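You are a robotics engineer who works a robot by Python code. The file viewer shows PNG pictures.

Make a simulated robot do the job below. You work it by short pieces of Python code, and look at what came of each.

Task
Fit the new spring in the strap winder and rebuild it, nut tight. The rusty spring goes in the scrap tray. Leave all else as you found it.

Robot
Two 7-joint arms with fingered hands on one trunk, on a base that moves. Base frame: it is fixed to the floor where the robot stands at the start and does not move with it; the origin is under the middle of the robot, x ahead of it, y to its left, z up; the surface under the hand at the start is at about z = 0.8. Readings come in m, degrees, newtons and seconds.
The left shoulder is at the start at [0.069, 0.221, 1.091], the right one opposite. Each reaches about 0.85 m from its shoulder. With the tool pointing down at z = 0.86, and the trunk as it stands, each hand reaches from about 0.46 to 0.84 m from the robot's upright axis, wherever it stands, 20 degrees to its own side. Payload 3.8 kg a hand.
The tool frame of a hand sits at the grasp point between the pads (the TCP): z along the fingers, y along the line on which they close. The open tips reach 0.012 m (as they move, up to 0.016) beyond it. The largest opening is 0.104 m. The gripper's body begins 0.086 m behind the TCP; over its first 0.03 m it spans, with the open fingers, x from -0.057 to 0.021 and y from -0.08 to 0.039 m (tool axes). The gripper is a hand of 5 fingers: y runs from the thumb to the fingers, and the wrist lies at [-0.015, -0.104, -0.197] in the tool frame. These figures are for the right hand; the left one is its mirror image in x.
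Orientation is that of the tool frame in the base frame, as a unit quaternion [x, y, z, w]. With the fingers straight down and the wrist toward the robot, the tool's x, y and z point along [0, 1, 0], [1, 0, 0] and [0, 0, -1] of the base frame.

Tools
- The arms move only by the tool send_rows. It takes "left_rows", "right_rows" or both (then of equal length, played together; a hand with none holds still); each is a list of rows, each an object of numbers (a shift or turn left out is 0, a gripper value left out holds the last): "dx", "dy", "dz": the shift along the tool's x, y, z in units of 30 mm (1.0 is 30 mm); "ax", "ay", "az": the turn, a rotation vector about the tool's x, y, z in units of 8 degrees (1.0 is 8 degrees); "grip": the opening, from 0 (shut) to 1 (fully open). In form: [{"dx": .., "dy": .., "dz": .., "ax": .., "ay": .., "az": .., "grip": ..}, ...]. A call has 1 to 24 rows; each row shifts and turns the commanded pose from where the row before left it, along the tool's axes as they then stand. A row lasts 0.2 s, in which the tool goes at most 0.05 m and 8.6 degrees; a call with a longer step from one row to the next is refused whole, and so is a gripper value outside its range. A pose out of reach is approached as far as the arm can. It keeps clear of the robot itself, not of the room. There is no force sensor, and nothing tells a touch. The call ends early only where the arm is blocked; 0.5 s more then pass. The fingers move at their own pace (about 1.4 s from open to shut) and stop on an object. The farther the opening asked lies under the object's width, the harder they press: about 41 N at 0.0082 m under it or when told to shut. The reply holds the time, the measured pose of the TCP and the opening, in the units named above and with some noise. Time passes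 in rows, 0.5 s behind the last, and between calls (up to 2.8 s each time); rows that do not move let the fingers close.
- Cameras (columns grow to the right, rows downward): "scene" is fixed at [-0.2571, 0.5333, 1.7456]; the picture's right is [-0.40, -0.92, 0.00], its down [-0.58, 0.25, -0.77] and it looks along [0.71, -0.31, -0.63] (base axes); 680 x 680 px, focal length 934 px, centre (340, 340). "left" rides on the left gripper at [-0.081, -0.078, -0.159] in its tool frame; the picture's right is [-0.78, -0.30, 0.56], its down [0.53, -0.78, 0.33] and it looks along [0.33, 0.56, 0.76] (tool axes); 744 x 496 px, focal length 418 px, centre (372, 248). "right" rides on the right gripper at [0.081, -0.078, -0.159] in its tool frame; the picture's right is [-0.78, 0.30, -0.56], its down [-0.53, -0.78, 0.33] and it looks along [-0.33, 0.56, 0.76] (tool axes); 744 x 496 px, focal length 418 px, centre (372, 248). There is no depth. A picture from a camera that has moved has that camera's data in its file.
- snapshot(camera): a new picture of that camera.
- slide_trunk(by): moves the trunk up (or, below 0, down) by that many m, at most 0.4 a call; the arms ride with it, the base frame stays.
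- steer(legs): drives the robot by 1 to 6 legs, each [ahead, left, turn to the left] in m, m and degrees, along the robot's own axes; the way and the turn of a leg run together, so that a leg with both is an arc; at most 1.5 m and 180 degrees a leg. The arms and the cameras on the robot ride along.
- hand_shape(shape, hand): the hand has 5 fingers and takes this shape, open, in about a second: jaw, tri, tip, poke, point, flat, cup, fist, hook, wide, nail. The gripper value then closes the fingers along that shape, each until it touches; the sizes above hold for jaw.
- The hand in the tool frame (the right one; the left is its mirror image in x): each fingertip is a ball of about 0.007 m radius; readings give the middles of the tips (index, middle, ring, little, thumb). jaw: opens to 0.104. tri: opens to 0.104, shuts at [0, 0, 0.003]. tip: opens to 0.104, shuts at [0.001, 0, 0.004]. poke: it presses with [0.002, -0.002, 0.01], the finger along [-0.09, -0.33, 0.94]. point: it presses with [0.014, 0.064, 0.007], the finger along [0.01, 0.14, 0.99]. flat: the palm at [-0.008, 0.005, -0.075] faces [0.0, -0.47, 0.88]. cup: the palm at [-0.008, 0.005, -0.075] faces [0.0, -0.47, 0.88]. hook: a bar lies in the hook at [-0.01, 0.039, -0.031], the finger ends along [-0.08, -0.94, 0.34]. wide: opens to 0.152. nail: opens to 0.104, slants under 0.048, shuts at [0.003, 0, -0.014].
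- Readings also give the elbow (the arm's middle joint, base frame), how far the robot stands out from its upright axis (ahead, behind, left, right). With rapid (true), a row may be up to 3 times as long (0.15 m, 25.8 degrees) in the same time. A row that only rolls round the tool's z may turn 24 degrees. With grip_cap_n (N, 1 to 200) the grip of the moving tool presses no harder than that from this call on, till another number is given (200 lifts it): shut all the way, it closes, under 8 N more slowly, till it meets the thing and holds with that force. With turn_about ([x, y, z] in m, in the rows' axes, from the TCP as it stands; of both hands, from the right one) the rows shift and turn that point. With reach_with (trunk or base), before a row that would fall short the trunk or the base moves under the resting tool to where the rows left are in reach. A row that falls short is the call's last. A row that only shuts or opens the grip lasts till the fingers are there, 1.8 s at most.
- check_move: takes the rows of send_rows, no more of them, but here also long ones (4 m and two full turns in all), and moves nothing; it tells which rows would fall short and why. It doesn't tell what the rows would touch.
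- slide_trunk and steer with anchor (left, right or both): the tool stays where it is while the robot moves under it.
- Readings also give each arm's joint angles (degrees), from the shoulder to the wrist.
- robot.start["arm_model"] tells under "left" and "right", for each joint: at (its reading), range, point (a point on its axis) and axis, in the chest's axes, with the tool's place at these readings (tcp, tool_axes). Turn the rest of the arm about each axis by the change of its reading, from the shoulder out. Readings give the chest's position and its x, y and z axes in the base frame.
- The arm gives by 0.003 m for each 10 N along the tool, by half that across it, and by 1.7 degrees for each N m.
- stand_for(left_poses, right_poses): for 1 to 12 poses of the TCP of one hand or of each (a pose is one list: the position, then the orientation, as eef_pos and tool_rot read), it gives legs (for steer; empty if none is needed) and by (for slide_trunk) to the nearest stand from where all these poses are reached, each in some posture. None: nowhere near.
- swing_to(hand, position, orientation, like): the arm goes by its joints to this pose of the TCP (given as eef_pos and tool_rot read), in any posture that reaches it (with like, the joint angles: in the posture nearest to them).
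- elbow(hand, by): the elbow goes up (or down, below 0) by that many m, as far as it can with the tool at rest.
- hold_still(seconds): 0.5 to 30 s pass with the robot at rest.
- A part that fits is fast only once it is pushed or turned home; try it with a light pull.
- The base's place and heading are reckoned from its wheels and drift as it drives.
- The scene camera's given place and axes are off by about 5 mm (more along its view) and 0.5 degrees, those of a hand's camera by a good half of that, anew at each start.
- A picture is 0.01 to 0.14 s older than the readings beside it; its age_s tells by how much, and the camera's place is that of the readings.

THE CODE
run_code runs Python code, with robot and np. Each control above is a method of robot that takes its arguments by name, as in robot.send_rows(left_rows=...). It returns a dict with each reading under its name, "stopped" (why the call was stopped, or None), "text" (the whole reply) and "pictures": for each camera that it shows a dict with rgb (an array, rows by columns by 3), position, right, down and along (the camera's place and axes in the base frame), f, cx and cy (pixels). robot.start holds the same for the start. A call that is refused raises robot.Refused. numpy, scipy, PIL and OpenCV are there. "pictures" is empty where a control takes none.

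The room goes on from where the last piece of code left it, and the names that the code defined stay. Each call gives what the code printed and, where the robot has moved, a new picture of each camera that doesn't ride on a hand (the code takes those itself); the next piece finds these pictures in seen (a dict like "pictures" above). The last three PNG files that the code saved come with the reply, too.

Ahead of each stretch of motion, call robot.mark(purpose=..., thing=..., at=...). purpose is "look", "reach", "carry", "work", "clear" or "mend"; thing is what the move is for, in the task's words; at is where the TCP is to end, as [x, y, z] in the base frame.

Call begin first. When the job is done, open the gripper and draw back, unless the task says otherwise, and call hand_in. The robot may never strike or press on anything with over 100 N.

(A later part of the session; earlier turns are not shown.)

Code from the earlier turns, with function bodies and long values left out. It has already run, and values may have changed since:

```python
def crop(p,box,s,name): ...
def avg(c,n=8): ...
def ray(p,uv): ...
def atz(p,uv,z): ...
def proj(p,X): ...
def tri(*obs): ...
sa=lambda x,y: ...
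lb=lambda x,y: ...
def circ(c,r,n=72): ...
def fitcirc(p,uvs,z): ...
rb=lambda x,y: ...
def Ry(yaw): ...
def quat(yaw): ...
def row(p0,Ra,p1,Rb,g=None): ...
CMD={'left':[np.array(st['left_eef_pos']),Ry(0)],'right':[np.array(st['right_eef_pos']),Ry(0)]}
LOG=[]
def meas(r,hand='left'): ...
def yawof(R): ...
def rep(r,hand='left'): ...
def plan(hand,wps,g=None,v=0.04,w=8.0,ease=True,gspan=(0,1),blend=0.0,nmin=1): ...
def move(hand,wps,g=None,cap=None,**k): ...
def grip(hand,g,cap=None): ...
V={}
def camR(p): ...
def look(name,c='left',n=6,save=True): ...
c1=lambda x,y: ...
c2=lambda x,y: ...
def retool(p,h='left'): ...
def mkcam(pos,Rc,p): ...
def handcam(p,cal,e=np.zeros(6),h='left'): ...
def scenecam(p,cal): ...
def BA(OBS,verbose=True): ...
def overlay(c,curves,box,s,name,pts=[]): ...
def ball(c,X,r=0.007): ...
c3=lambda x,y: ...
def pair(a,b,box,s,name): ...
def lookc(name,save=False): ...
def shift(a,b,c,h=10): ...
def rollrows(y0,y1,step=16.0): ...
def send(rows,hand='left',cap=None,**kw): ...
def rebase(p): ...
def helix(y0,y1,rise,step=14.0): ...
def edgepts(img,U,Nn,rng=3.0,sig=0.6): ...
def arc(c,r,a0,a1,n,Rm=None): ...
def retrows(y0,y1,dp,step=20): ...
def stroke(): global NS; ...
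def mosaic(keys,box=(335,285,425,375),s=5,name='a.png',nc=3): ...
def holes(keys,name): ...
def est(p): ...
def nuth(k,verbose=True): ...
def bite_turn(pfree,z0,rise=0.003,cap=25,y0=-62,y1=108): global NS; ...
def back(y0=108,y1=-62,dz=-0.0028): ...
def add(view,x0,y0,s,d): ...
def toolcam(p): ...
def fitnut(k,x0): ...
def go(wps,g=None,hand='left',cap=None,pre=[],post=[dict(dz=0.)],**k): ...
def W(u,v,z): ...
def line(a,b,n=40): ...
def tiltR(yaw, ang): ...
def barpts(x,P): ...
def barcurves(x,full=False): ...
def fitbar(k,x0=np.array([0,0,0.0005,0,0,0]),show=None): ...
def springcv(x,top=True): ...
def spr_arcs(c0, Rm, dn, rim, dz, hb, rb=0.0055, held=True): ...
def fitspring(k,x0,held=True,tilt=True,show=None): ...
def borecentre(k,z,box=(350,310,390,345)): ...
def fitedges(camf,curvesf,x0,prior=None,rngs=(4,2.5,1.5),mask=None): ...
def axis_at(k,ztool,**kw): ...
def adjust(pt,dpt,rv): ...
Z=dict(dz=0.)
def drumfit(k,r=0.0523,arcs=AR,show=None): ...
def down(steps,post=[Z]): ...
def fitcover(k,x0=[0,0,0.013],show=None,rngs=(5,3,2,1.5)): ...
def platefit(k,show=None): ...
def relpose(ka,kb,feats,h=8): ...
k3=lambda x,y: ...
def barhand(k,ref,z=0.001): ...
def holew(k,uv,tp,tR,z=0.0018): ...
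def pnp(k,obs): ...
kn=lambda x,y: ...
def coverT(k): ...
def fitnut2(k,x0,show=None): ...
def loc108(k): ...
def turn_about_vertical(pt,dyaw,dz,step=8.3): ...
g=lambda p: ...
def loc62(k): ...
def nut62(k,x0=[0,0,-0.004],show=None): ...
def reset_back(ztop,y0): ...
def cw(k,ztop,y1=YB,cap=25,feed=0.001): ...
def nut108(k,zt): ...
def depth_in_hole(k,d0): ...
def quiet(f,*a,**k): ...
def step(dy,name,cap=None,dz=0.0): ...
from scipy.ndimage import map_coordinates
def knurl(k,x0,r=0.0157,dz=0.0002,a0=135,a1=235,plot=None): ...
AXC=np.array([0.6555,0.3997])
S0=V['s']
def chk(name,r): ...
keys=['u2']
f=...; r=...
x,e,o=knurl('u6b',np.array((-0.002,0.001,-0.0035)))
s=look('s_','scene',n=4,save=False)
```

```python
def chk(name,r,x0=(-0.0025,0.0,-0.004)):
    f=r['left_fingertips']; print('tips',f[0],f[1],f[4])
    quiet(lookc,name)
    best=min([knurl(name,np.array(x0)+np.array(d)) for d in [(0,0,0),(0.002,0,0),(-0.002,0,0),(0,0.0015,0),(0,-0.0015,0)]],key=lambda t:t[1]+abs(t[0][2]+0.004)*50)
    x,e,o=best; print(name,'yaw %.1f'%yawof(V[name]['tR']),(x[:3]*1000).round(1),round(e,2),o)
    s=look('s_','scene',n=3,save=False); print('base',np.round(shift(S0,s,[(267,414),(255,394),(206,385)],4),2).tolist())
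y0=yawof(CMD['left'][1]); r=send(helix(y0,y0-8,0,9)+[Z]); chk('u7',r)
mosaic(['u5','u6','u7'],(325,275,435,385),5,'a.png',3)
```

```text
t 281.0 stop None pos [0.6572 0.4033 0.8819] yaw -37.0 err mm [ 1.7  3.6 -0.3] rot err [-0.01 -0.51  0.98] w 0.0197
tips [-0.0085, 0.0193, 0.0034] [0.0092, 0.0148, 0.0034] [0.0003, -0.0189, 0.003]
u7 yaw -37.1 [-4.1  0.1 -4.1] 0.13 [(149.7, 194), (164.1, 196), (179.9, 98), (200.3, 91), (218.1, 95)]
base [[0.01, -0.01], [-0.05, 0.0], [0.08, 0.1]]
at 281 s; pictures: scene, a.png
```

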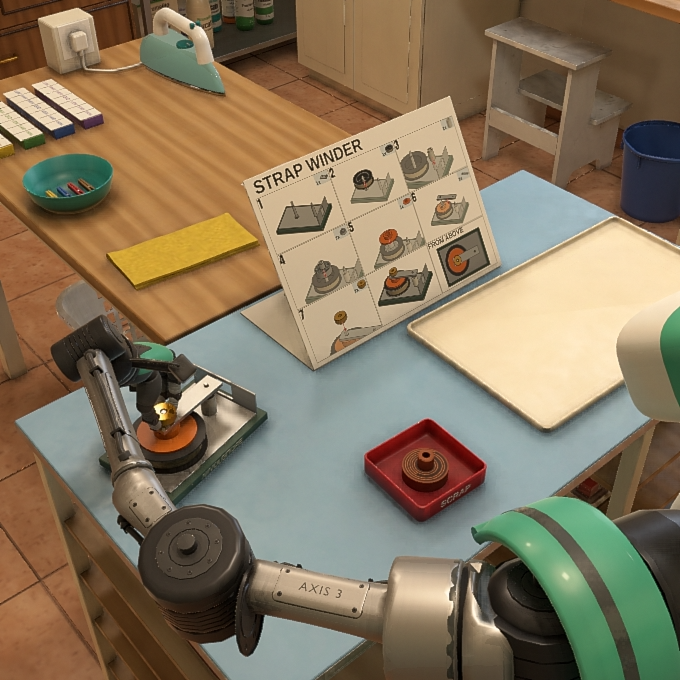

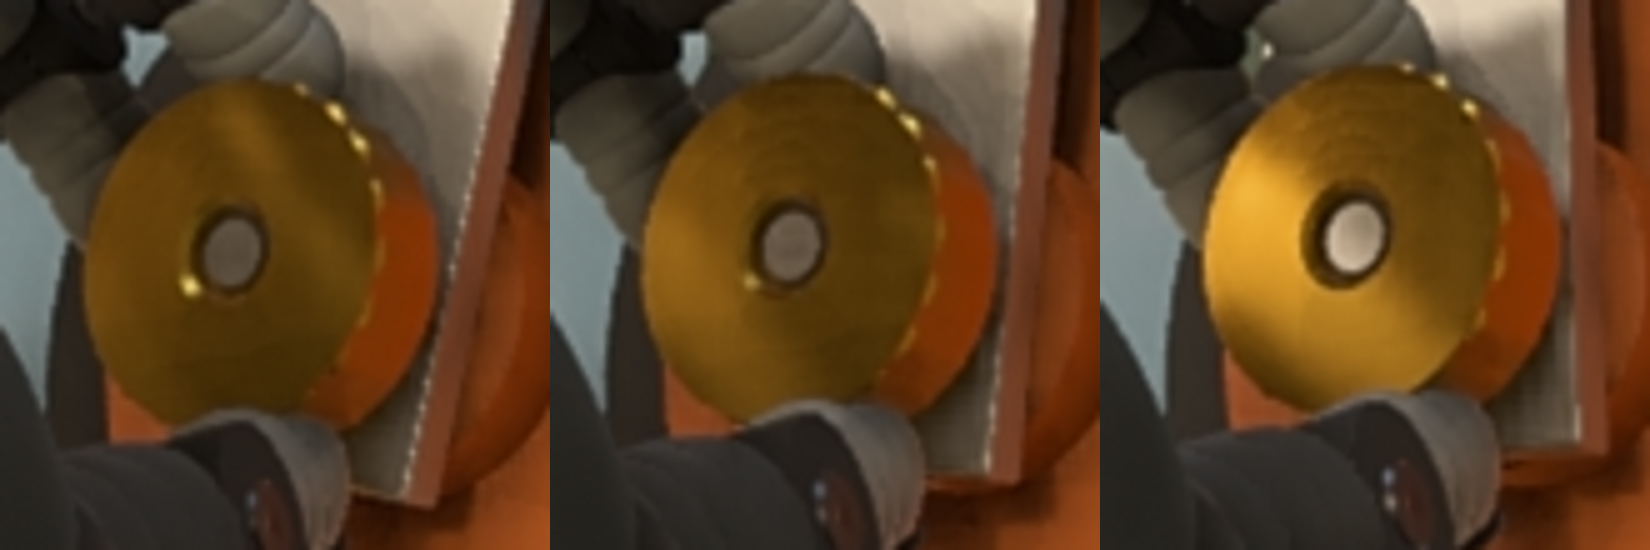

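```python
print(LOG[0].keys())
for i,r in enumerate(LOG[:26]):
    if 'left_fingertips' not in r: continue
    f=r['left_fingertips']; print(i,r.get('time'),r['left_eef_pos'],round(yawof(meas(r)[1]),2),f[0],f[1],f[4])
```

```text
dict_keys(['stopped', 'text', 't', 'left_eef_pos', 'left_tool_rot', 'left_gripper_width', 'left_shape', 'left_fingertips', 'left_joint angles', 'left_elbow', 'right_eef_pos', 'right_tool_rot', 'right_gripper_width', 'right_shape', 'right_fingertips', 'right_joint angles', 'right_elbow', "left joints allow a turn about the tool's z of", 'trunk travel left (down, up)', 'robot x, y, heading', 'stands out', 'chest position', 'chest axes', 'pictures'])
0 None [0.5866, 0.3651, 0.9758] -27.99 [-0.0078, 0.0473, 0.005] [0.0091, 0.0434, 0.0046] [-0.0005, -0.0409, 0.0043]
1 None [0.6456, 0.3949, 0.9448] -59.98 [-0.0075, 0.0386, 0.004] [0.0101, 0.0387, 0.0042] [-0.0011, -0.0399, 0.0032]
2 None [0.6594, 0.4003, 0.9079] -59.87 [-0.0072, 0.0341, 0.0039] [0.0081, 0.034, 0.0047] [-0.0001, -0.0343, 0.0025]
3 None [0.6576, 0.4016, 0.8873] -59.87 [-0.0078, 0.0308, 0.0045] [0.0083, 0.0305, 0.0044] [0.0002, -0.0315, 0.0027]
4 None [0.658, 0.4011, 0.8869] -59.87 [-0.0093, 0.0185, 0.005] [0.0085, 0.0185, 0.0031] [0.0019, -0.0194, 0.0025]
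5 None [0.6593, 0.4019, 0.8857] -39.95 [-0.0101, 0.0191, 0.0042] [0.0098, 0.0179, 0.0033] [0.0023, -0.0197, 0.0022]
6 None [0.6551, 0.4001, 0.887] 115.18 [-0.009, 0.0169, 0.0039] [0.008, 0.0168, 0.0028] [0.0018, -0.021, 0.0032]
7 None [0.6561, 0.3998, 0.8862] -62.09 [-0.009, 0.0317, 0.004] [0.0075, 0.0325, 0.0038] [0.0, -0.0325, 0.003]
8 None [0.6593, 0.4021, 0.8861] -61.87 [-0.0093, 0.0193, 0.0037] [0.0087, 0.0188, 0.0041] [-0.0019, -0.0187, 0.0016]
9 None [0.6587, 0.4002, 0.888] 105.4 [-0.0092, 0.0165, 0.0037] [0.0083, 0.0174, 0.0021] [0.0007, -0.0201, 0.0021]
10 None [0.658, 0.4014, 0.8907] -62.23 [-0.0091, 0.0303, 0.004] [0.0094, 0.0309, 0.0037] [0.0001, -0.0323, 0.0018]
11 None [0.6589, 0.4008, 0.8862] -62.12 [-0.0091, 0.0195, 0.0036] [0.009, 0.0188, 0.0027] [0.0004, -0.0185, 0.0027]
12 None [0.659, 0.4007, 0.8886] 108.06 [-0.0075, 0.0177, 0.0042] [0.0085, 0.0179, 0.003] [0.0028, -0.0212, 0.0026]
13 None [0.6582, 0.4029, 0.8888] -61.87 [-0.0094, 0.0199, 0.0043] [0.0082, 0.0182, 0.0028] [-0.0005, -0.0186, 0.0021]
14 None [0.6584, 0.3998, 0.8905] 107.94 [-0.0084, 0.0177, 0.0025] [0.0101, 0.0183, 0.003] [0.0003, -0.0202, 0.0021]
15 None [0.6586, 0.4015, 0.8887] -61.76 [-0.0078, 0.02, 0.0035] [0.0095, 0.0192, 0.0027] [0.0003, -0.0196, 0.0016]
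16 None [0.6589, 0.3997, 0.891] 108.19 [-0.0081, 0.0189, 0.0033] [0.0092, 0.0181, 0.0032] [0.0023, -0.0204, 0.0014]
17 None [0.6589, 0.4004, 0.8895] -61.87 [-0.0092, 0.0195, 0.0042] [0.0096, 0.019, 0.0033] [-0.0004, -0.0211, 0.0037]
18 None [0.659, 0.4001, 0.8914] 107.95 [-0.0085, 0.0154, 0.0044] [0.0096, 0.018, 0.0029] [0.0015, -0.0214, 0.0029]
19 None [0.6579, 0.4015, 0.8929] -61.87 [-0.0089, 0.0196, 0.0034] [0.0079, 0.0196, 0.0045] [0.0, -0.0221, 0.0031]
20 None [0.6581, 0.4019, 0.8999] 107.95 [-0.0081, 0.0123, 0.003] [0.0093, 0.0157, 0.0035] [0.0054, -0.0144, 0.0004]
21 None [0.6592, 0.3996, 0.8908] -61.98 [-0.0098, 0.0307, 0.005] [0.0089, 0.0311, 0.0042] [-0.0004, -0.0326, 0.0025]
22 None [0.6597, 0.3999, 0.8881] 107.95 [-0.0102, 0.0165, 0.0035] [0.0091, 0.0177, 0.0038] [0.0025, -0.0201, 0.0023]
23 None [0.6575, 0.4015, 0.8865] -62.12 [-0.0094, 0.03, 0.0042] [0.0089, 0.0299, 0.0035] [0.0, -0.0324, 0.0033]
24 None [0.6564, 0.3996, 0.8895] 108.17 [-0.0091, 0.0182, 0.0035] [0.0079, 0.0164, 0.0037] [0.002, -0.0199, 0.002]
25 None [0.6575, 0.4004, 0.8891] -62.09 [-0.0092, 0.0308, 0.0048] [0.0078, 0.0296, 0.0036] [-0.0005, -0.0314, 0.0038]
at 281 s; pictures: none, as the robot has not moved
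```

```python
y0=yawof(CMD['left'][1]); r=send(helix(y0,y0-7,0,9)+[Z]); chk('u8',r,(-0.0045,0.0,-0.004))
mosaic(['u6','u7','u8'],(325,275,435,385),5,'a.png',3)
```

```text
t 281.8 stop None pos [0.6572 0.4029 0.8812] yaw -43.8 err mm [ 1.7  3.2 -1. ] rot err [-0.38 -0.28  1.16] w 0.0198
tips [-0.0097, 0.0197, 0.004] [0.0092, 0.0148, 0.0034] [-0.0009, -0.0193, 0.0028]
u8 yaw -43.8 [-4.1  0.7 -3.2] 0.15 [(144.9, 182), (159.2, 117), (198.6, 80)]
base [[0.01, -0.0], [-0.0, 0.0], [0.08, 0.1]]
at 282 s; pictures: scene, a.png
```

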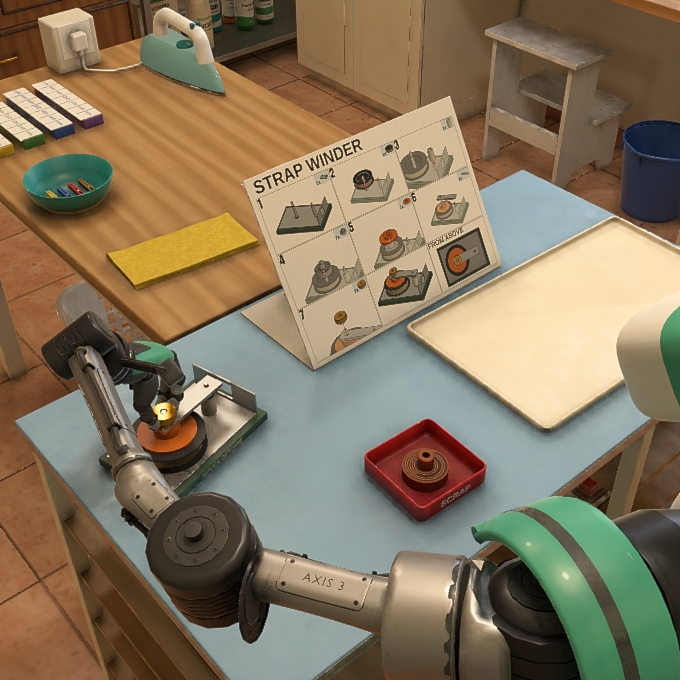

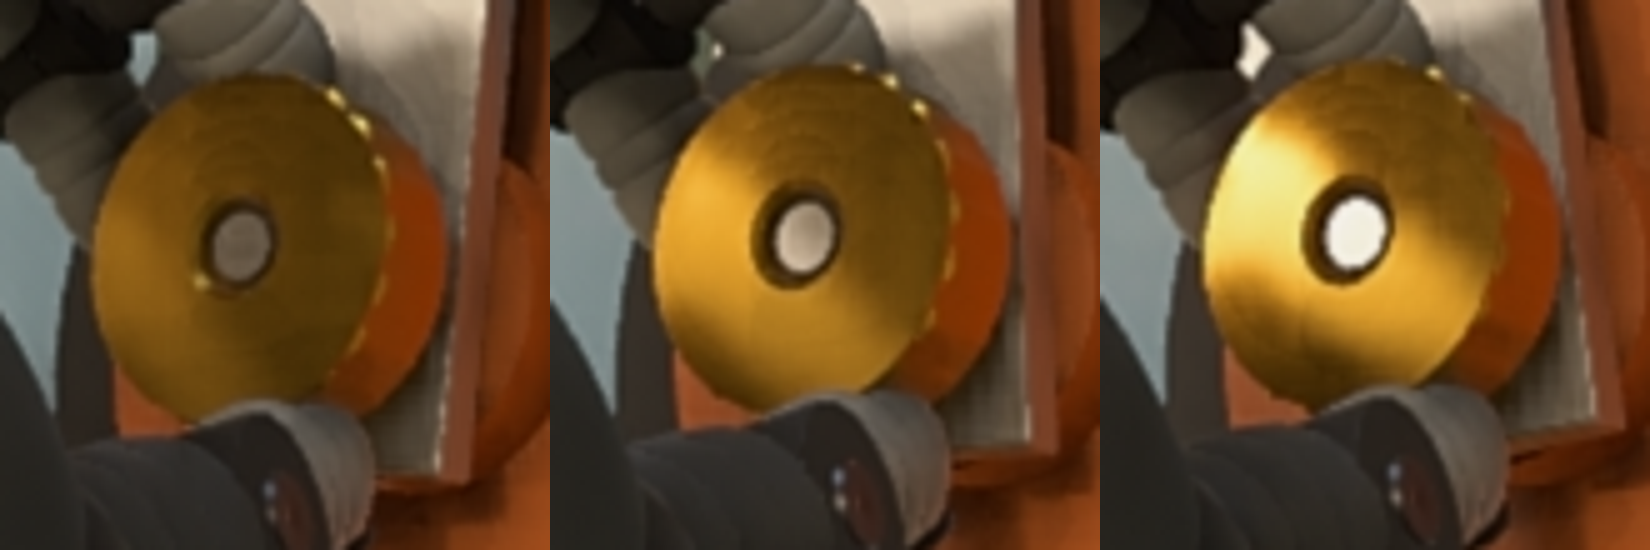

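```python
y0=yawof(CMD['left'][1]); r=send(helix(y0,y0-7,0,9)+[Z]); chk('u9',r,(-0.0045,0.0,-0.004))
keys=['u8','u9']
f=r['left_fingertips']
if abs(f[4][0])<0.005 and f[4][1]<-0.016 and np.linalg.norm(np.array(r['left_eef_pos'][:2])-AXC)<0.006:
    y0=yawof(CMD['left'][1]); r=send(helix(y0,y0-7,0,9)+[Z]); chk('u10',r,(-0.0045,0.0,-0.004)); keys.append('u10')
mosaic(keys,(325,275,435,385),5,'a.png',3)
```

```text
t 282.5 stop None pos [0.6576 0.4023 0.8816] yaw -51.1 err mm [ 2.1  2.6 -0.6] rot err [-0.14 -0.65  0.9 ] w 0.0199
tips [-0.0097, 0.0197, 0.004] [0.0092, 0.0148, 0.0034] [-0.0009, -0.0193, 0.0028]
u9 yaw -51.0 [-4.4  0.2 -4.1] 0.12 [(144.8, 137), (158.3, 104), (210.3, 185)]
base [[0.01, -0.02], [0.0, 0.0], [0.08, 0.1]]
t 283.3 stop None pos [0.658  0.4029 0.8808] yaw -58.1 err mm [ 2.5  3.2 -1.4] rot err [-0.19 -0.17  0.94] w 0.0199
tips [-0.0103, 0.0193, 0.0038] [0.0094, 0.0159, 0.0039] [-0.0009, -0.0193, 0.0028]
u10 yaw -57.9 [-2.6  1.  -3.5] 0.16 [(179.4, 164)]
base [[0.02, 0.01], [-0.03, -0.02], [0.07, 0.09]]
at 283 s; pictures: scene, a.png
```

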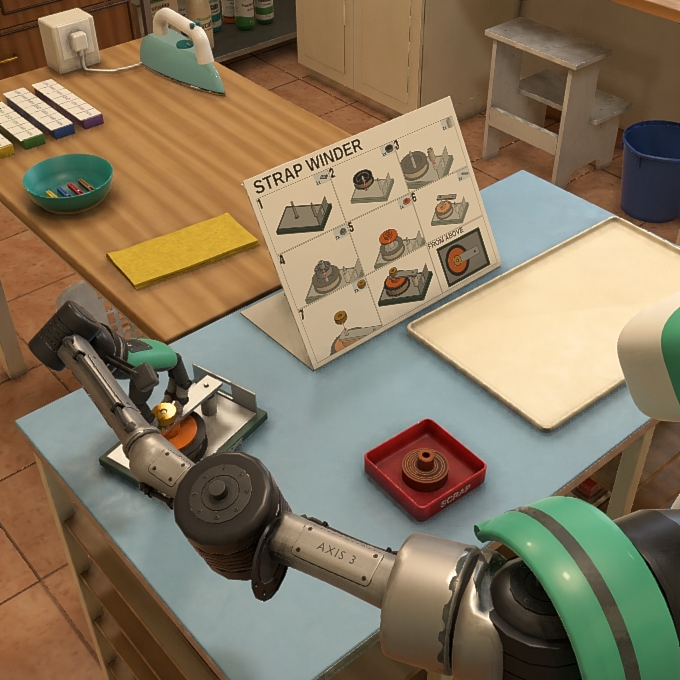

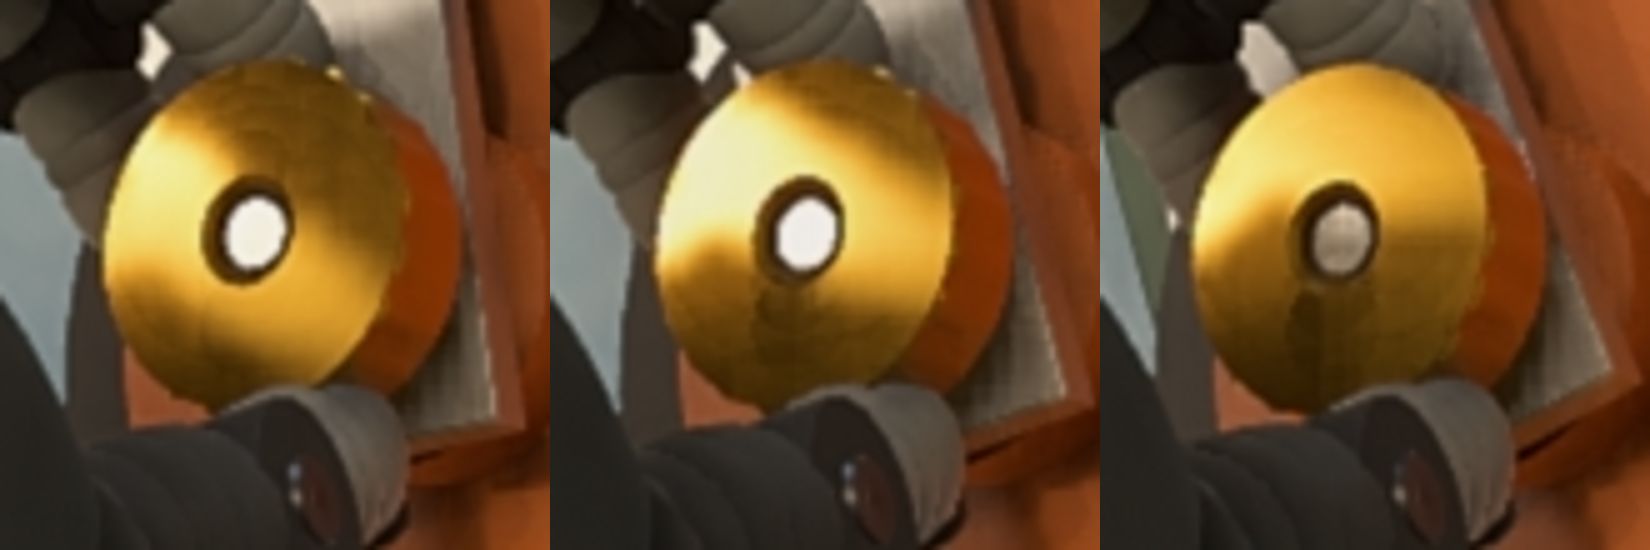

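```python
def dih(k,x0,d0=0.0013):
    p=V[k]; Tc=toolcam(p); Rm=p['tR'].T@Ry(yawof(p['tR']))
    xn,e=fitnut2(k,np.array(x0)); xn=xn[:3]
    xh,e1,n=fitedges(lambda x:Tc,lambda x:[arc([x[0],x[1],xn[2]],0.0049,90,250,30,Rm),arc([x[0],x[1],xn[2]],0.0049,0,60,10,Rm)],xn[:2],prior=lambda x:(x-xn[:2])/0.0003,rngs=(2,1.5))
    c0=np.r_[xh,xn[2]]
    xs,e2,n=fitedges(lambda x:Tc,lambda x:[arc(c0+Rm[:,2]*x[0],0.003,-30,110,30,Rm)],[d0],rngs=(1.8,1.2))
    return round(xs[0]*1000,2),round(e2,2),(xn*1000).round(1),round(e,2)
for i in range(3):
    quiet(lookc,'u10_%d'%i); print(dih('u10_%d'%i,(-0.0026,0.001,-0.0035)))
print('u10',dih('u10',(-0.0026,0.001,-0.0035)))
print('q1',dih('q1',(-0.0009,0.0015,-0.0047),0.0015))
for k in ['v2','v3','v4','v5','v6','v7','v8','v9','v10','v11','m8','m7']:
    try: print(k,round(yawof(V[k]['tR']),1),V[k]['tp'].round(4),depth_in_hole(k,0.0013) if abs(yawof(V[k]['tR'])+60)<4 else '')
    except Exception as ex: print(k,ex)
mosaic(['v4','v5','v6','q1','u10','m8'],(325,275,435,385),5,'a.png',3)
```

```text
(np.float64(1.2), np.float64(0.1), array([-2.6,  1. , -3.5]), np.float64(0.16))
(np.float64(1.2), np.float64(0.1), array([-2.6,  1. , -3.5]), np.float64(0.15))
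(np.float64(1.2), np.float64(0.11), array([-2.6,  1. , -3.5]), np.float64(0.16))
u10 (np.float64(1.2), np.float64(0.11), array([-2.6,  1. , -3.5]), np.float64(0.16))
q1 (np.float64(1.52), np.float64(0.06), array([-0.9,  1.5, -4.7]), np.float64(0.14))
v2 corr [-0.5   0.3  -0.49] [ 0.03  0.02 -0.02] [ 0.1  0.4  0.  -0.3]
v2 -60.0 [0.646  0.3951 0.9453] (np.float64(1.21), np.float64(0.04), 0.8849)
v3 corr [-0.51  0.16 -0.37] [ 0.02  0.01 -0.02] [ 0.2  0.1 -0.1 -0.1]
v3 -60.0 [0.6596 0.4008 0.9077] (np.float64(1.31), np.float64(0.06), 0.8853)
v4 corr [ 0.19  0.75 -0.45] [ 0.03 -0.    0.01] [ 0.1  0.1 -0.1  0. ]
v4 -60.0 [0.658  0.4008 0.8861] (np.float64(1.32), np.float64(0.3), 0.8851)
v5 -39.9 [0.6585 0.4017 0.8858] 
v6 115.0 [0.6561 0.4003 0.8869] 
v7 corr [ 1.   -0.05  0.58] [-0.02 -0.02  0.04] [-0.1 -0.  -0.1  0. ]
v7 -62.2 [0.6566 0.3998 0.8859] (np.float64(2.13), np.float64(0.11), 0.8862)
v8 corr [-0.02 -0.25  0.08] [-0. -0. -0.] [ 0.1  0.2 -0.1 -0.3]
v8 -61.9 [0.658  0.4019 0.8859] (np.float64(2.01), np.float64(0.2), 0.8856)
v9 105.3 [0.6582 0.3998 0.8877] 
v10 corr [0.52 0.23 0.08] [ 0.   -0.01  0.02] [ 0.   0.1 -0.1 -0.1]
v10 -62.2 [0.6583 0.4019 0.8905] (np.float64(2.74), np.float64(0.26), 0.887)
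v11 corr [-0.11  0.47 -0.4 ] [ 0.02  0.   -0.  ] [-0.  -0.   0.1  0.1]
v11 -62.1 [0.6589 0.4012 0.887 ] (np.float64(2.54), np.float64(0.2), 0.8868)
m8 corr [1.73 0.65 0.32] [ 0.01 -0.03  0.06] [-0.   0.4 -0.2 -0.3]
m8 -57.8 [0.6591 0.4002 0.8819] (np.float64(1.97), np.float64(0.14), 0.8917)
m7 corr [ 0.05 -0.32  0.26] [-0.02 -0.    0.  ] [-0. -0.  0. -0.]
m7 -57.7 [0.6608 0.4025 0.8831] (np.float64(2.59), np.float64(0.08), 0.8867)
at 283 s; pictures: a.png
```

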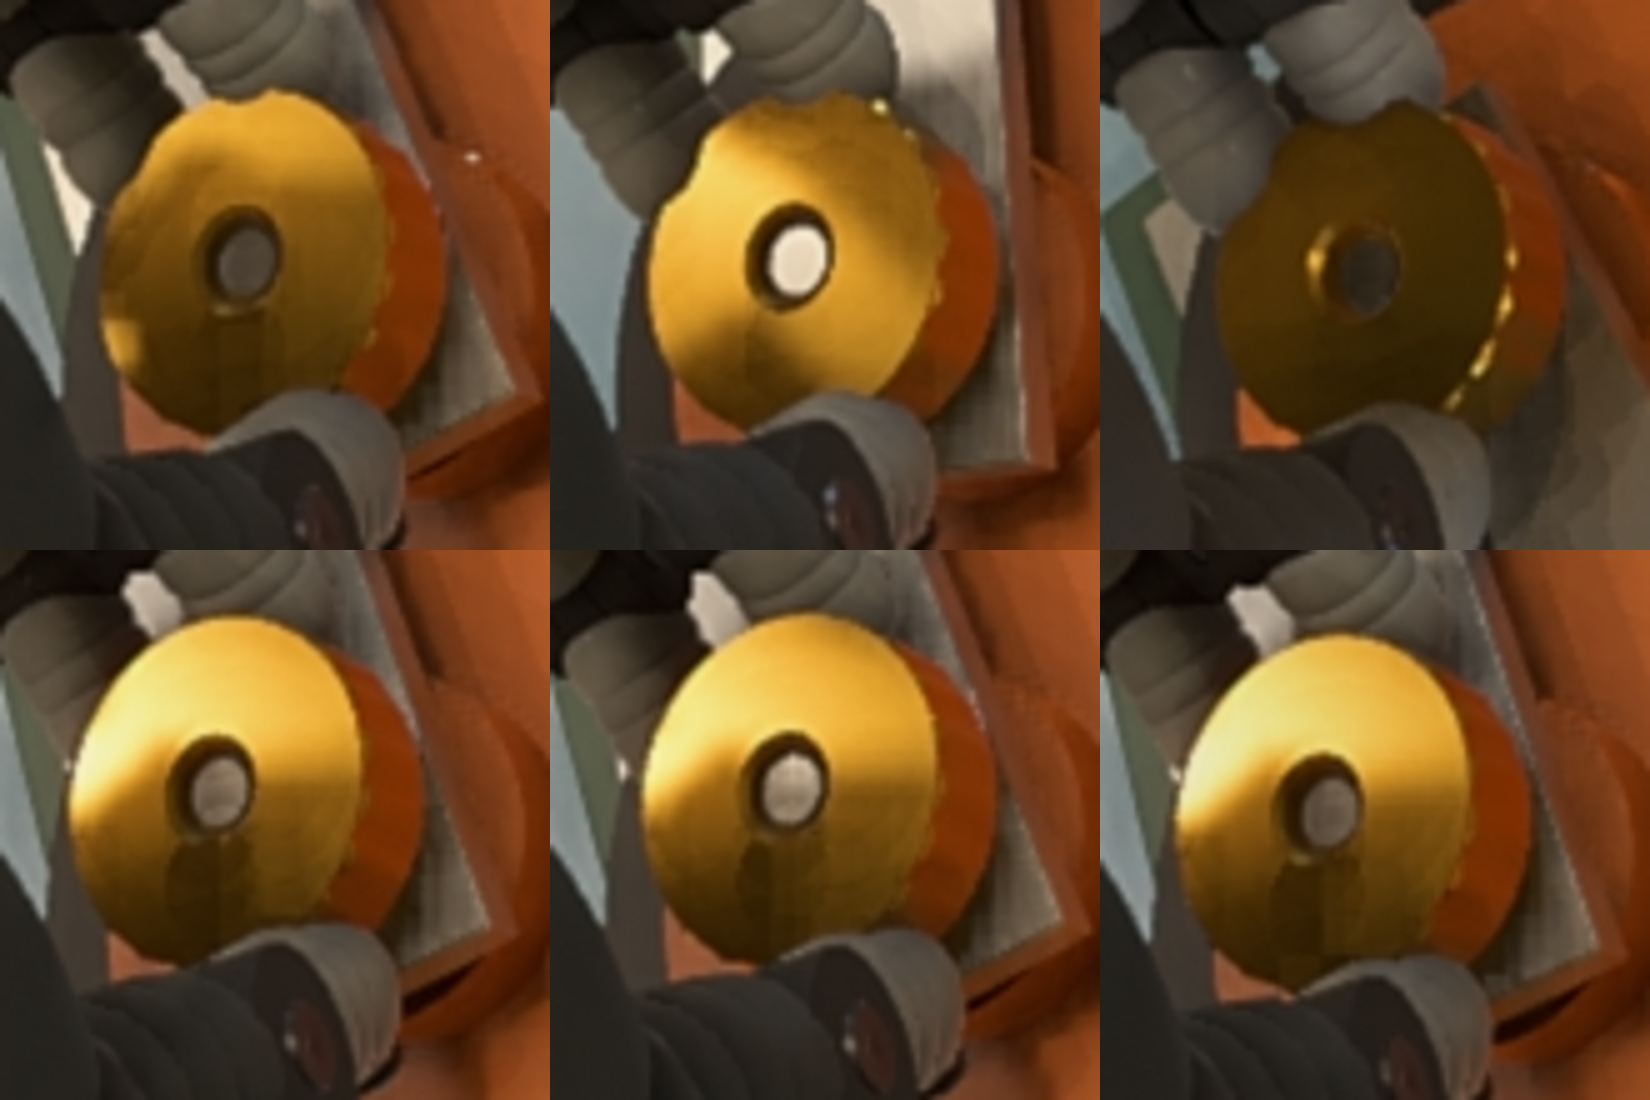

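```python
robot.mark(purpose='work',thing='nut',at=[0.6552,0.3997,0.8822])
AXC=np.array([0.6552,0.3997]); YA=35
r=reset_back(0.8864,yawof(CMD['left'][1])); chk('w0',r,(-0.0003,0.0003,-0.0035))
mosaic(['w0'],(325,275,435,385),6,'a.png',1)
```

```text
t 286.4 stop None pos [0.6528 0.4006 0.8816] yaw 35.5 err mm [-2.4  0.9 -0.6] rot err [-0.    0.    0.49] w 0.048
tips [-0.0088, 0.0298, 0.0041] [0.0085, 0.0308, 0.0041] [-0.0004, -0.032, 0.003]
w0 yaw 35.3 [-0.9 -0.7 -5. ] 0.09 [(152.6, 66), (178.5, 102), (195.7, 167), (208.8, 176), (224.8, 100)]
base [[-0.0, 0.02], [0.15, -0.07], [-13.6, 18.69]]
at 286 s; pictures: scene, a.png
```

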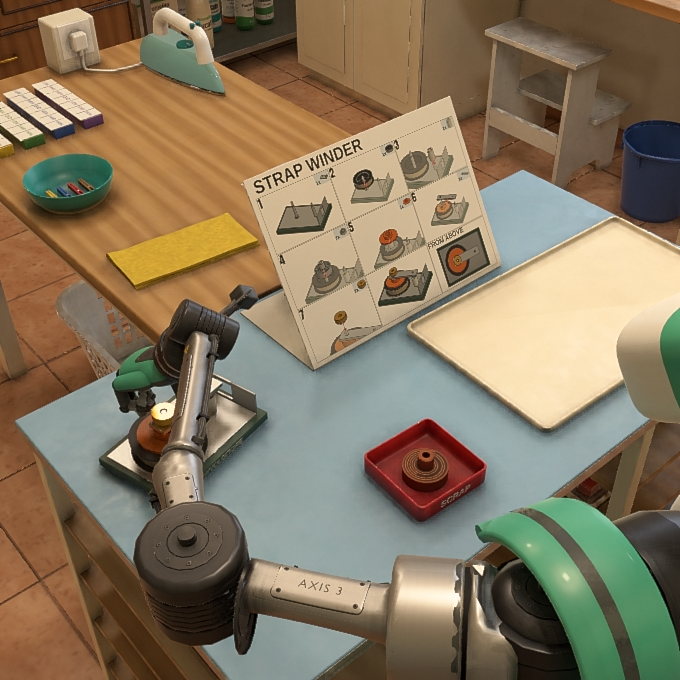

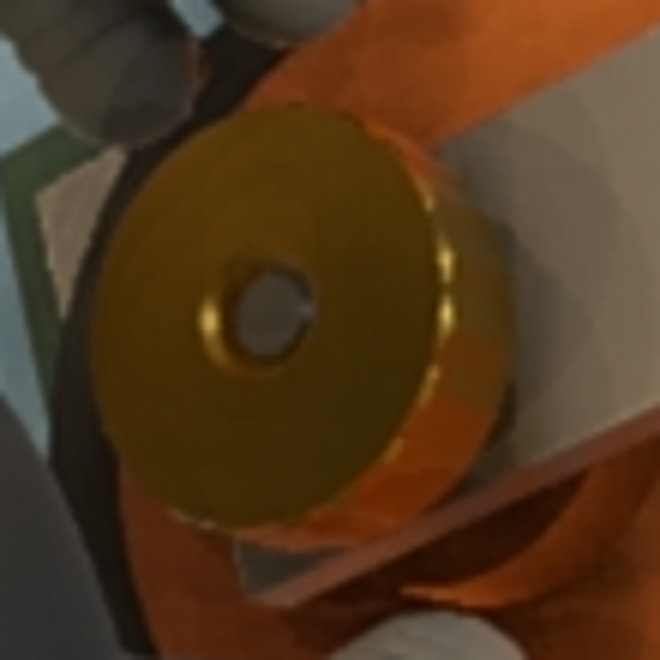

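```python
r=send([dict(grip=0.0)],cap=30); chk('w1',r,(-0.0003,0.0003,-0.004)); keys=['w1']
for i in range(2,4):
    f=r['left_fingertips']
    if abs(f[4][0])>0.0045 or f[0][0]<-0.0135 or f[4][1]>-0.016: break
    y0=yawof(CMD['left'][1]); r=send(helix(y0,y0-10,0,10)+[Z]); chk('w%d'%i,r,(-0.001,0.0003,-0.004)); keys.append('w%d'%i)
mosaic(keys,(325,275,435,385),5,'a.png',3)
```

```text
t 288.6 stop None pos [0.6533 0.4002 0.8814] yaw 35.4 err mm [-1.9  0.5 -0.8] rot err [0.05 0.1  0.38] w 0.0208
tips [-0.0086, 0.0184, 0.0038] [0.0097, 0.0165, 0.0038] [0.0007, -0.0206, 0.0029]
w1 yaw 35.3 [-0.5 -0.2 -4.6] 0.16 [(159.6, 82), (180.1, 145), (195.0, 154), (209.2, 149), (225.4, 96)]
base [[-0.01, 0.01], [0.13, -0.08], [-13.0, 18.49]]
t 289.7 stop None pos [0.6544 0.4011 0.881 ] yaw 25.4 err mm [-0.8  1.4 -1.2] rot err [0.18 0.29 0.42] w 0.02
tips [-0.0093, 0.0179, 0.0047] [0.0102, 0.0163, 0.0029] [-0.0031, -0.0206, 0.0027]
w2 yaw 25.4 [-1.5 -0.3 -4.8] 0.13 [(170.6, 102), (187.4, 176), (200.6, 175), (215.9, 143)]
base [[-0.0, 0.02], [0.03, 0.01], [0.08, 0.09]]
t 290.6 stop None pos [0.6536 0.4017 0.8799] yaw 15.9 err mm [-1.6  2.  -2.3] rot err [-0.    0.    0.94] w 0.0201
tips [-0.0093, 0.0192, 0.0041] [0.0091, 0.0158, 0.0033] [-0.007, -0.0201, 0.0028]
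w3 yaw 16.0 [-3.  -0.  -4.8] 0.1 [(150.8, 78), (163.6, 86), (179.8, 199), (193.9, 188), (209.7, 145), (229.8, 93)]
base [[-0.0, 0.01], [0.02, 0.0], [0.09, 0.1]]
at 291 s; pictures: scene, a.png
```

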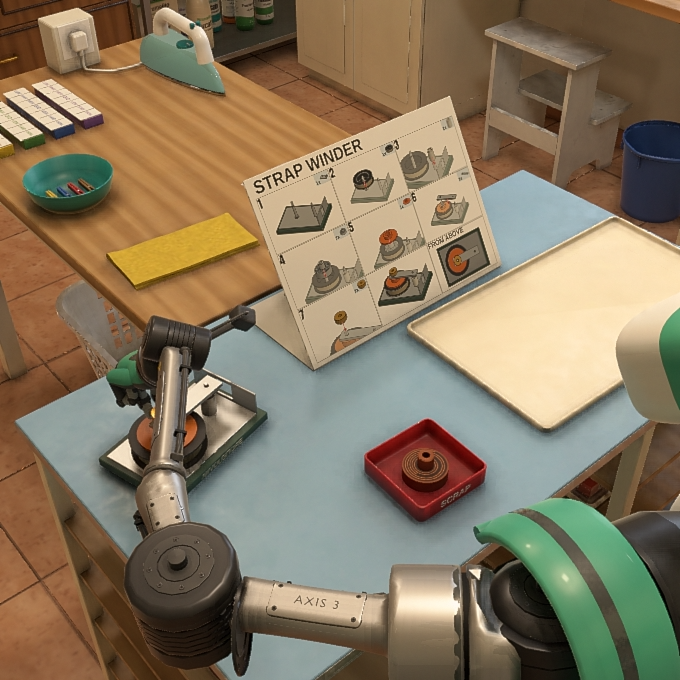

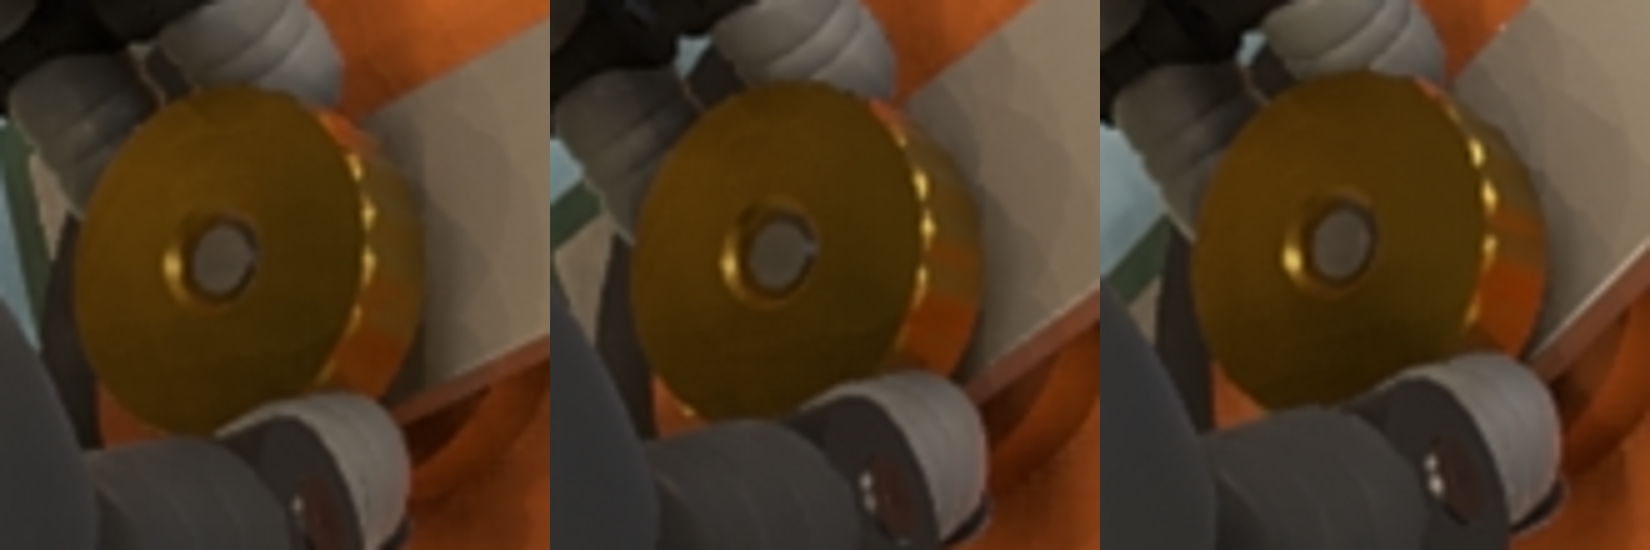

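```python
y0=yawof(CMD['left'][1]); r=send(helix(y0,y0-6,0,10)+[Z]); chk('w4',r,(-0.003,0.0,-0.0045))
mosaic(['w2','w3','w4'],(325,275,435,385),5,'a.png',3)
```

```text
t 291.5 stop None pos [0.654  0.4018 0.8801] yaw 10.1 err mm [-1.2  2.1 -2.1] rot err [0.06 0.25 1.07] w 0.0199
tips [-0.0093, 0.0192, 0.0041] [0.0091, 0.0158, 0.0033] [-0.0051, -0.0198, 0.0027]
w4 yaw 10.0 [-3.1 -0.3 -4.9] 0.11 [(162.9, 109), (178.4, 202), (192.4, 189), (208.5, 118)]
base [[-0.01, 0.03], [0.02, 0.02], [0.09, 0.1]]
at 292 s; pictures: scene, a.png
```

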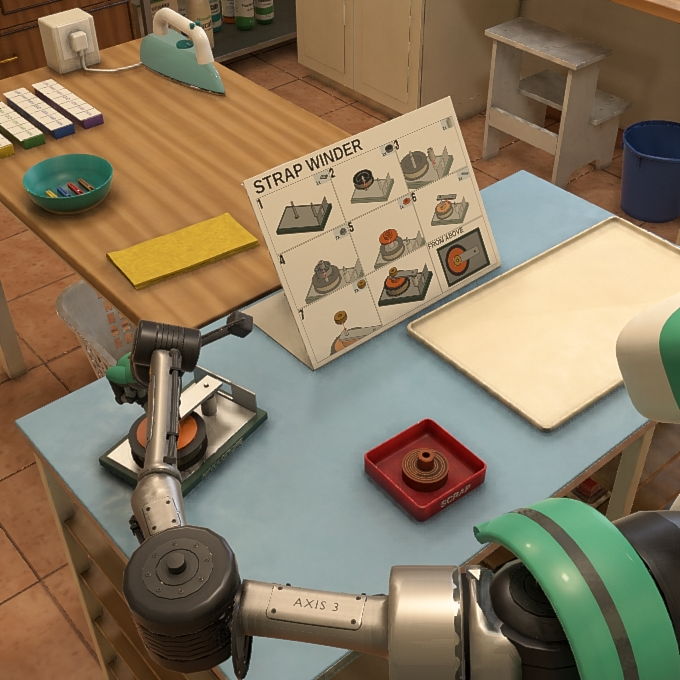

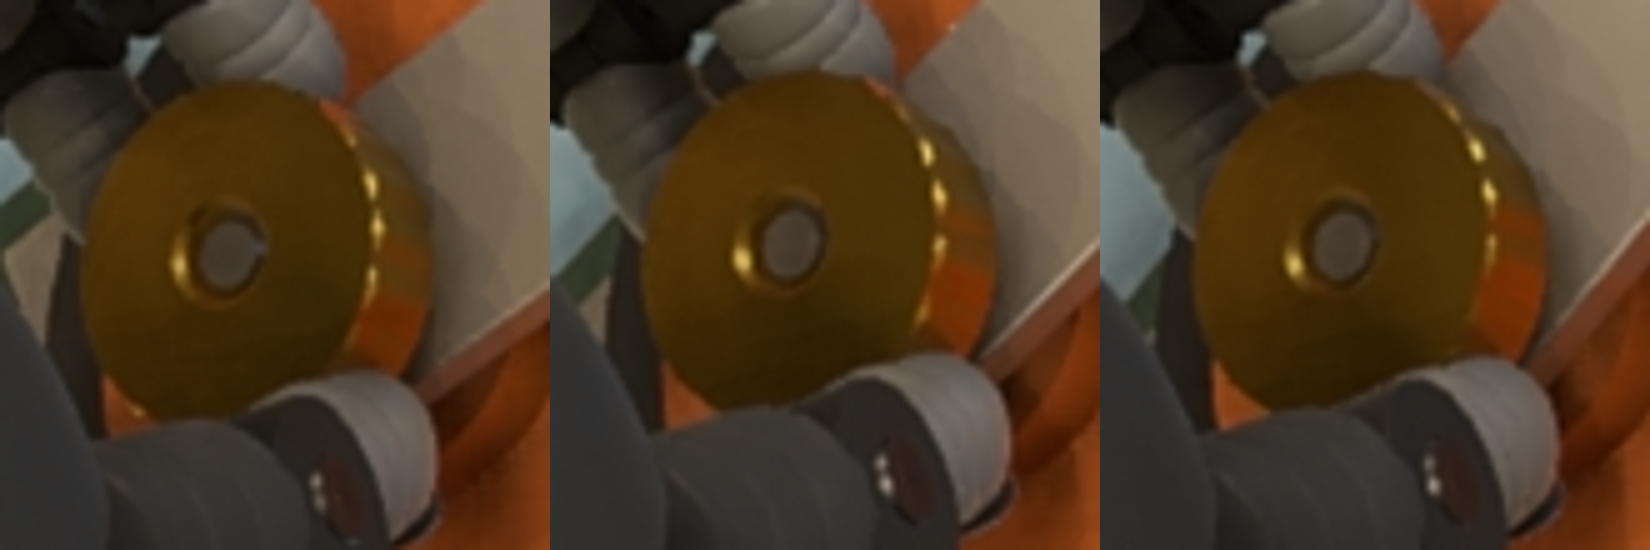

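```python
keys=['w4']
for i in range(5,8):
    y0=yawof(CMD['left'][1]); r=send(helix(y0,y0-9,0,10)+[Z]); chk('w%d'%i,r,(-0.003,0.0,-0.0045)); keys.append('w%d'%i)
    f=r['left_fingertips']
    if f[4][0]<-0.009 or f[4][0]>0.005 or f[0][0]<-0.0135 or f[4][1]>-0.016 or np.linalg.norm(np.array(r['left_eef_pos'][:2])-AXC)>0.0055: break
mosaic(keys,(325,275,435,385),4,'a.png',4)
```

```text
t 292.6 stop None pos [0.659  0.4031 0.8826] yaw 0.6 err mm [3.8 3.4 0.4] rot err [-0.   -0.49  0.65] w 0.0065
tips [-0.0038, 0.0105, 0.0037] [0.0093, 0.0094, 0.0028] [0.0105, 0.0073, -0.0053]
w5 yaw 0.8 [-4.8 -1.9 -9.4] 0.25 [(144.9, 102), (179.0, 95)]
base [[0.42, -0.08], [0.39, -0.48], [0.44, 0.43]]
at 293 s; pictures: scene, a.png
```

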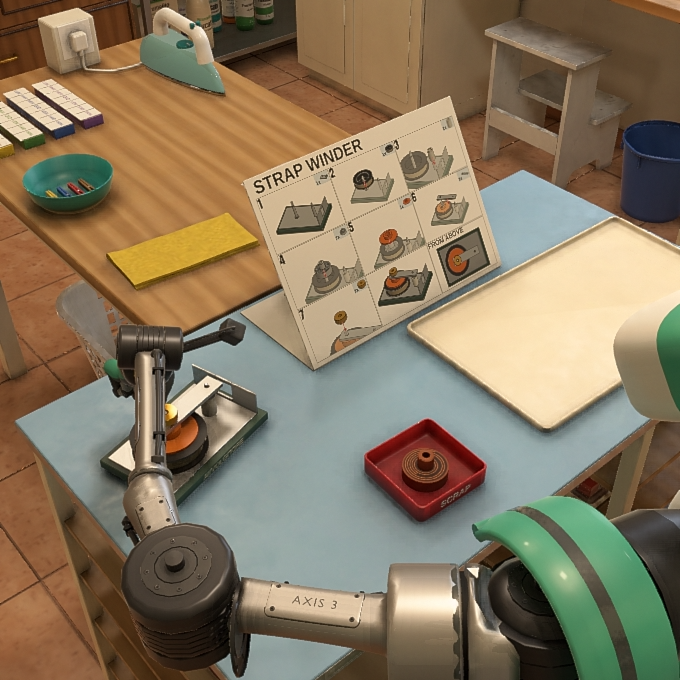

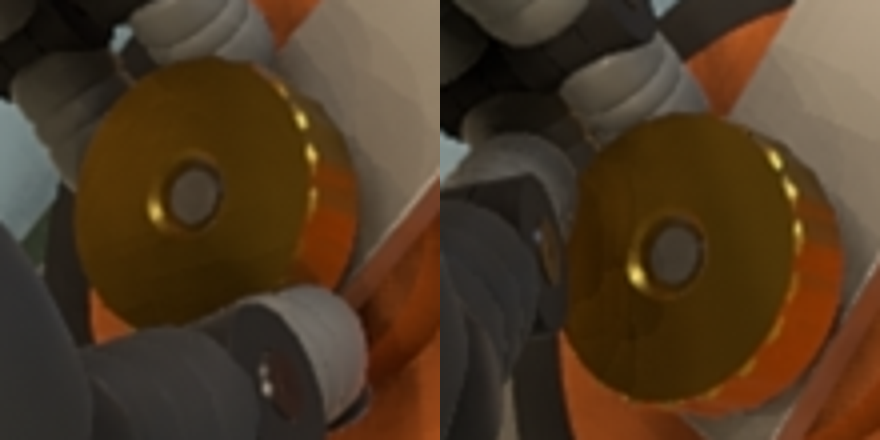

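```python
def fitnut3(k,x0,show=None):
    Tc=toolcam(V[k])
    def cv(x):
        return [arc(x[:3],0.016,-75,-25,20),arc(x[:3],0.016,75,130,20),arc(x[:3],0.016,140,280,40),arc(x[:3]+np.array([0,0,0.011]),0.016,165,270,30)]
    x,e,n=fitedges(lambda x:Tc,cv,list(x0),rngs=(3,2,1.5))
    if show: overlay(Tc,cv(x),(330,280,440,390),8,show)
    return x,e
quiet(lookc,'w5b')
res=[fitnut3('w5b',np.array(x0)) for x0 in [(-0.004,-0.0055,-0.003),(-0.005,-0.005,-0.003),(-0.003,-0.006,-0.003),(-0.005,-0.007,-0.003)]]
for x,e in res: print((x*1000).round(1),round(e,2))
x,e=min(res,key=lambda t:t[1]); fitnut3('w5b',x,'fit.png')
def phase(k,x,a0=135,a1=265):
    Tc=toolcam(V[k]); g_=V[k]['rgb'].astype(float)[:,:,1]; n=261; an=np.linspace(a0,a1,n); prof=[]
    for rr in np.linspace(0.015,0.0164,5):
        u=proj(Tc,arc(x[:3]+np.array([0,0,0.0002]),rr,a0,a1,n)); prof.append(map_coordinates(g_,[u[:,1]-0.5,u[:,0]-0.5],order=3))
    pr=np.max(prof,0)
    from scipy.signal import find_peaks
    pk,_=find_peaks(pr,prominence=8,distance=16); out=[]
    for i in pk:
        lo,hi=max(0,i-8),min(n,i+9); w=np.clip(pr[lo:hi]-pr[lo:hi].min(),0,None)**2
        out.append((round(float((an[lo:hi]*w).sum()/w.sum()),1),int(pr[i])))
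    return out
print(phase('w5b',x)); print(V['w5b']['tp_raw']+V['w5b']['tR']@x[:3], V['w5b']['tp_raw'])
s=look('s_','scene',n=4,save=False); print(np.round(shift(S0,s,[(267,414),(107,455),(255,394),(206,385)],4),2).tolist())
print(LOG[-1]['chest position'],LOG[-2]['chest position'],LOG[-1]['robot x, y, heading'],LOG[-1]['text'])
```

```text
[-6.8 -8.3 -8.9] 0.5
[ -8.4  -9.8 -11.3] 0.44
[-5.9 -8.3 -6.5] 0.34
[-4.3 -7.7 -2.1] 0.16
[(143.0, 84), (169.4, 203), (182.9, 207), (198.2, 180), (222.0, 82), (236.5, 88), (254.1, 86)]
[0.6517 0.3988 0.8849] [0.6594 0.4032 0.8828]
[[0.42, -0.09], [1.27, 1.64], [0.39, -0.47], [0.44, 0.43]]
[0.0324, 0.0007, 1.0978] [0.031, 0.0002, 1.0972] [-0.0003, 0.0009, -0.3] t: 292.6
left_eef_pos: [0.659, 0.4031, 0.8826]
left_tool_rot: [0.703, 0.711, 0.003, 0.003]
left_gripper_width: 0.0065
left_shape: tri
left_fingertips: [[-0.0038, 0.0105, 0.0037], [0.0093, 0.0094, 0.0028], [0.0245, -0.0041, -0.0664], [0.0376, -0.0051, -0.0713], [0.0105, 0.0073, -0.0053]]
left_joint angles: [94.5, 63.3, -80.9, 77.9, 75.0, -55.5, 18.5]
left_elbow: [0.2244, 0.4702, 1.0744]
right_eef_pos: [0.4519, -0.3995, 0.9992]
right_tool_rot: [0.793, 0.61, 0.0, -0.002]
right_gripper_width: 0.1036
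right_shape: jaw
right_fingertips: [[0.0065, 0.058, 0.0033], [-0.0107, 0.0585, 0.004], [-0.028, 0.0589, -0.0002], [-0.0432, 0.0563, -0.0184], [-0.0003, -0.0589, 0.0018]]
right_joint angles: [80.7, 100.0, -50.5, 125.1, -101.0, 75.3, -136.7]
right_elbow: [0.0501, -0.5146, 1.1164]
left joints allow a turn about the tool's z of: [60.0, -110.0]
trunk travel left (down, up): [-0.175, 0.281]
robot x, y, heading: [-0.0003, 0.0009, -0.3]
stands out: [0.71, 0.33, 0.53, 0.58]
chest position: [0.0324, 0.0007, 1.0978]
chest axes: [[0.9777, -0.0006, -0.2102], [0.0004, 1.0, -0.0008], [0.2102, 0.0007, 0.9777]]
at 293 s; pictures: fit.png
```

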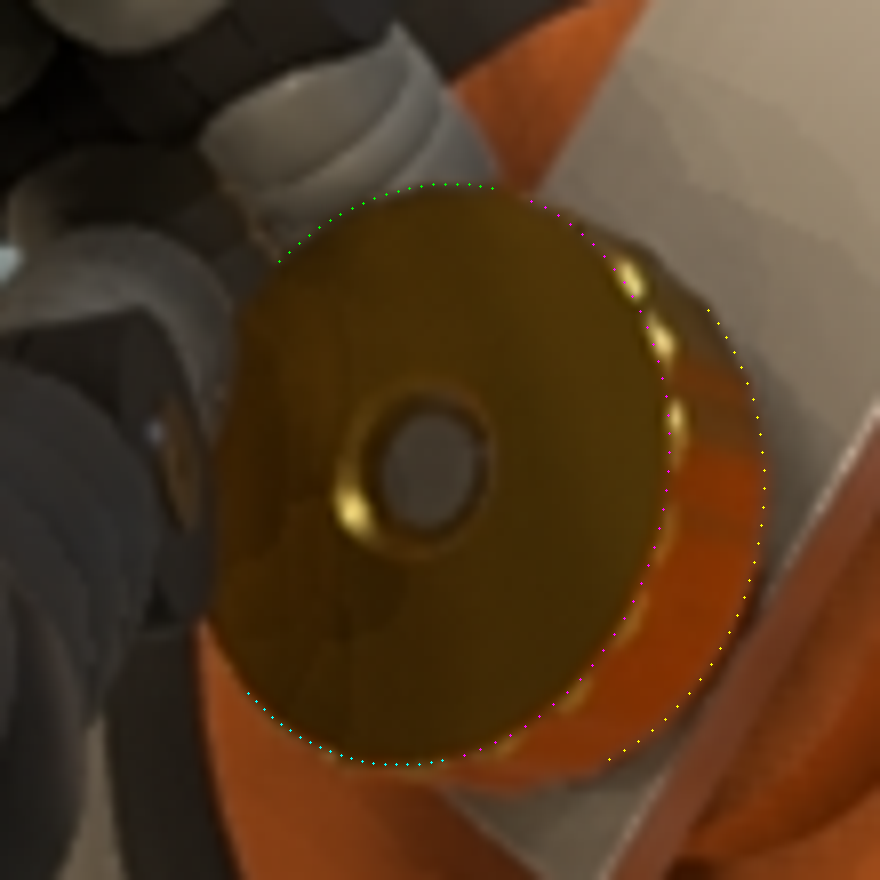

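```python
for k,x0 in [('v5',(-0.001,0.0,0.001)),('u6',(-0.0026,0,-0.0043)),('u7',(-0.0041,0.0001,-0.0041)),('u8',(-0.0041,0.0007,-0.0032)),('u9',(-0.0044,0.0002,-0.0041)),('q0',(-0.0013,0.0012,-0.005)),('m9',(-0.0014,0.0013,-0.005)),('u2',(-0.0008,-0.0001,-0.0034)),('u1',(0.0001,0.0002,-0.0031)),('w4',(-0.0031,-0.0003,-0.0049)),('g10',(-0.0003,0.0006,-0.0031))]:
    print(k,round(yawof(V[k]['tR'])),dih(k,x0))
mosaic(['v5','u7','u8'],(350,305,400,345),11,'a.png',3)
```

```text
v5 -40 (np.float64(1.61), np.float64(0.08), array([-0.7,  0.6, -0.1]), np.float64(0.14))
u6 -29 (np.float64(1.39), np.float64(0.45), array([-2.6, -0.1, -4.3]), np.float64(0.12))
u7 -37 (np.float64(1.31), np.float64(0.07), array([-4.1,  0.2, -4. ]), np.float64(0.15))
u8 -44 (np.float64(1.17), np.float64(0.06), array([-4.2,  0.6, -3.5]), np.float64(0.18))
u9 -51 (np.float64(1.16), np.float64(0.11), array([-4.3,  0.5, -3.7]), np.float64(0.18))
q0 -29 (np.float64(1.91), np.float64(0.18), array([-1.3,  1.1, -5.1]), np.float64(0.12))
m9 0 (np.float64(2.36), np.float64(0.27), array([-1.4,  1.3, -5. ]), np.float64(0.12))
u2 2 (np.float64(0.23), np.float64(0.08), array([-0.8, -0.1, -3.4]), np.float64(0.13))
u1 10 (np.float64(2.3), np.float64(0.19), array([ 0.1,  0.2, -3.1]), np.float64(0.12))
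w4 10 (np.float64(1.51), np.float64(0.27), array([-2.9, -0. , -4.4]), np.float64(0.13))
g10 70 (np.float64(2.05), np.float64(0.1), array([-0.3,  0.6, -3.1]), np.float64(0.12))
at 293 s; pictures: a.png
```

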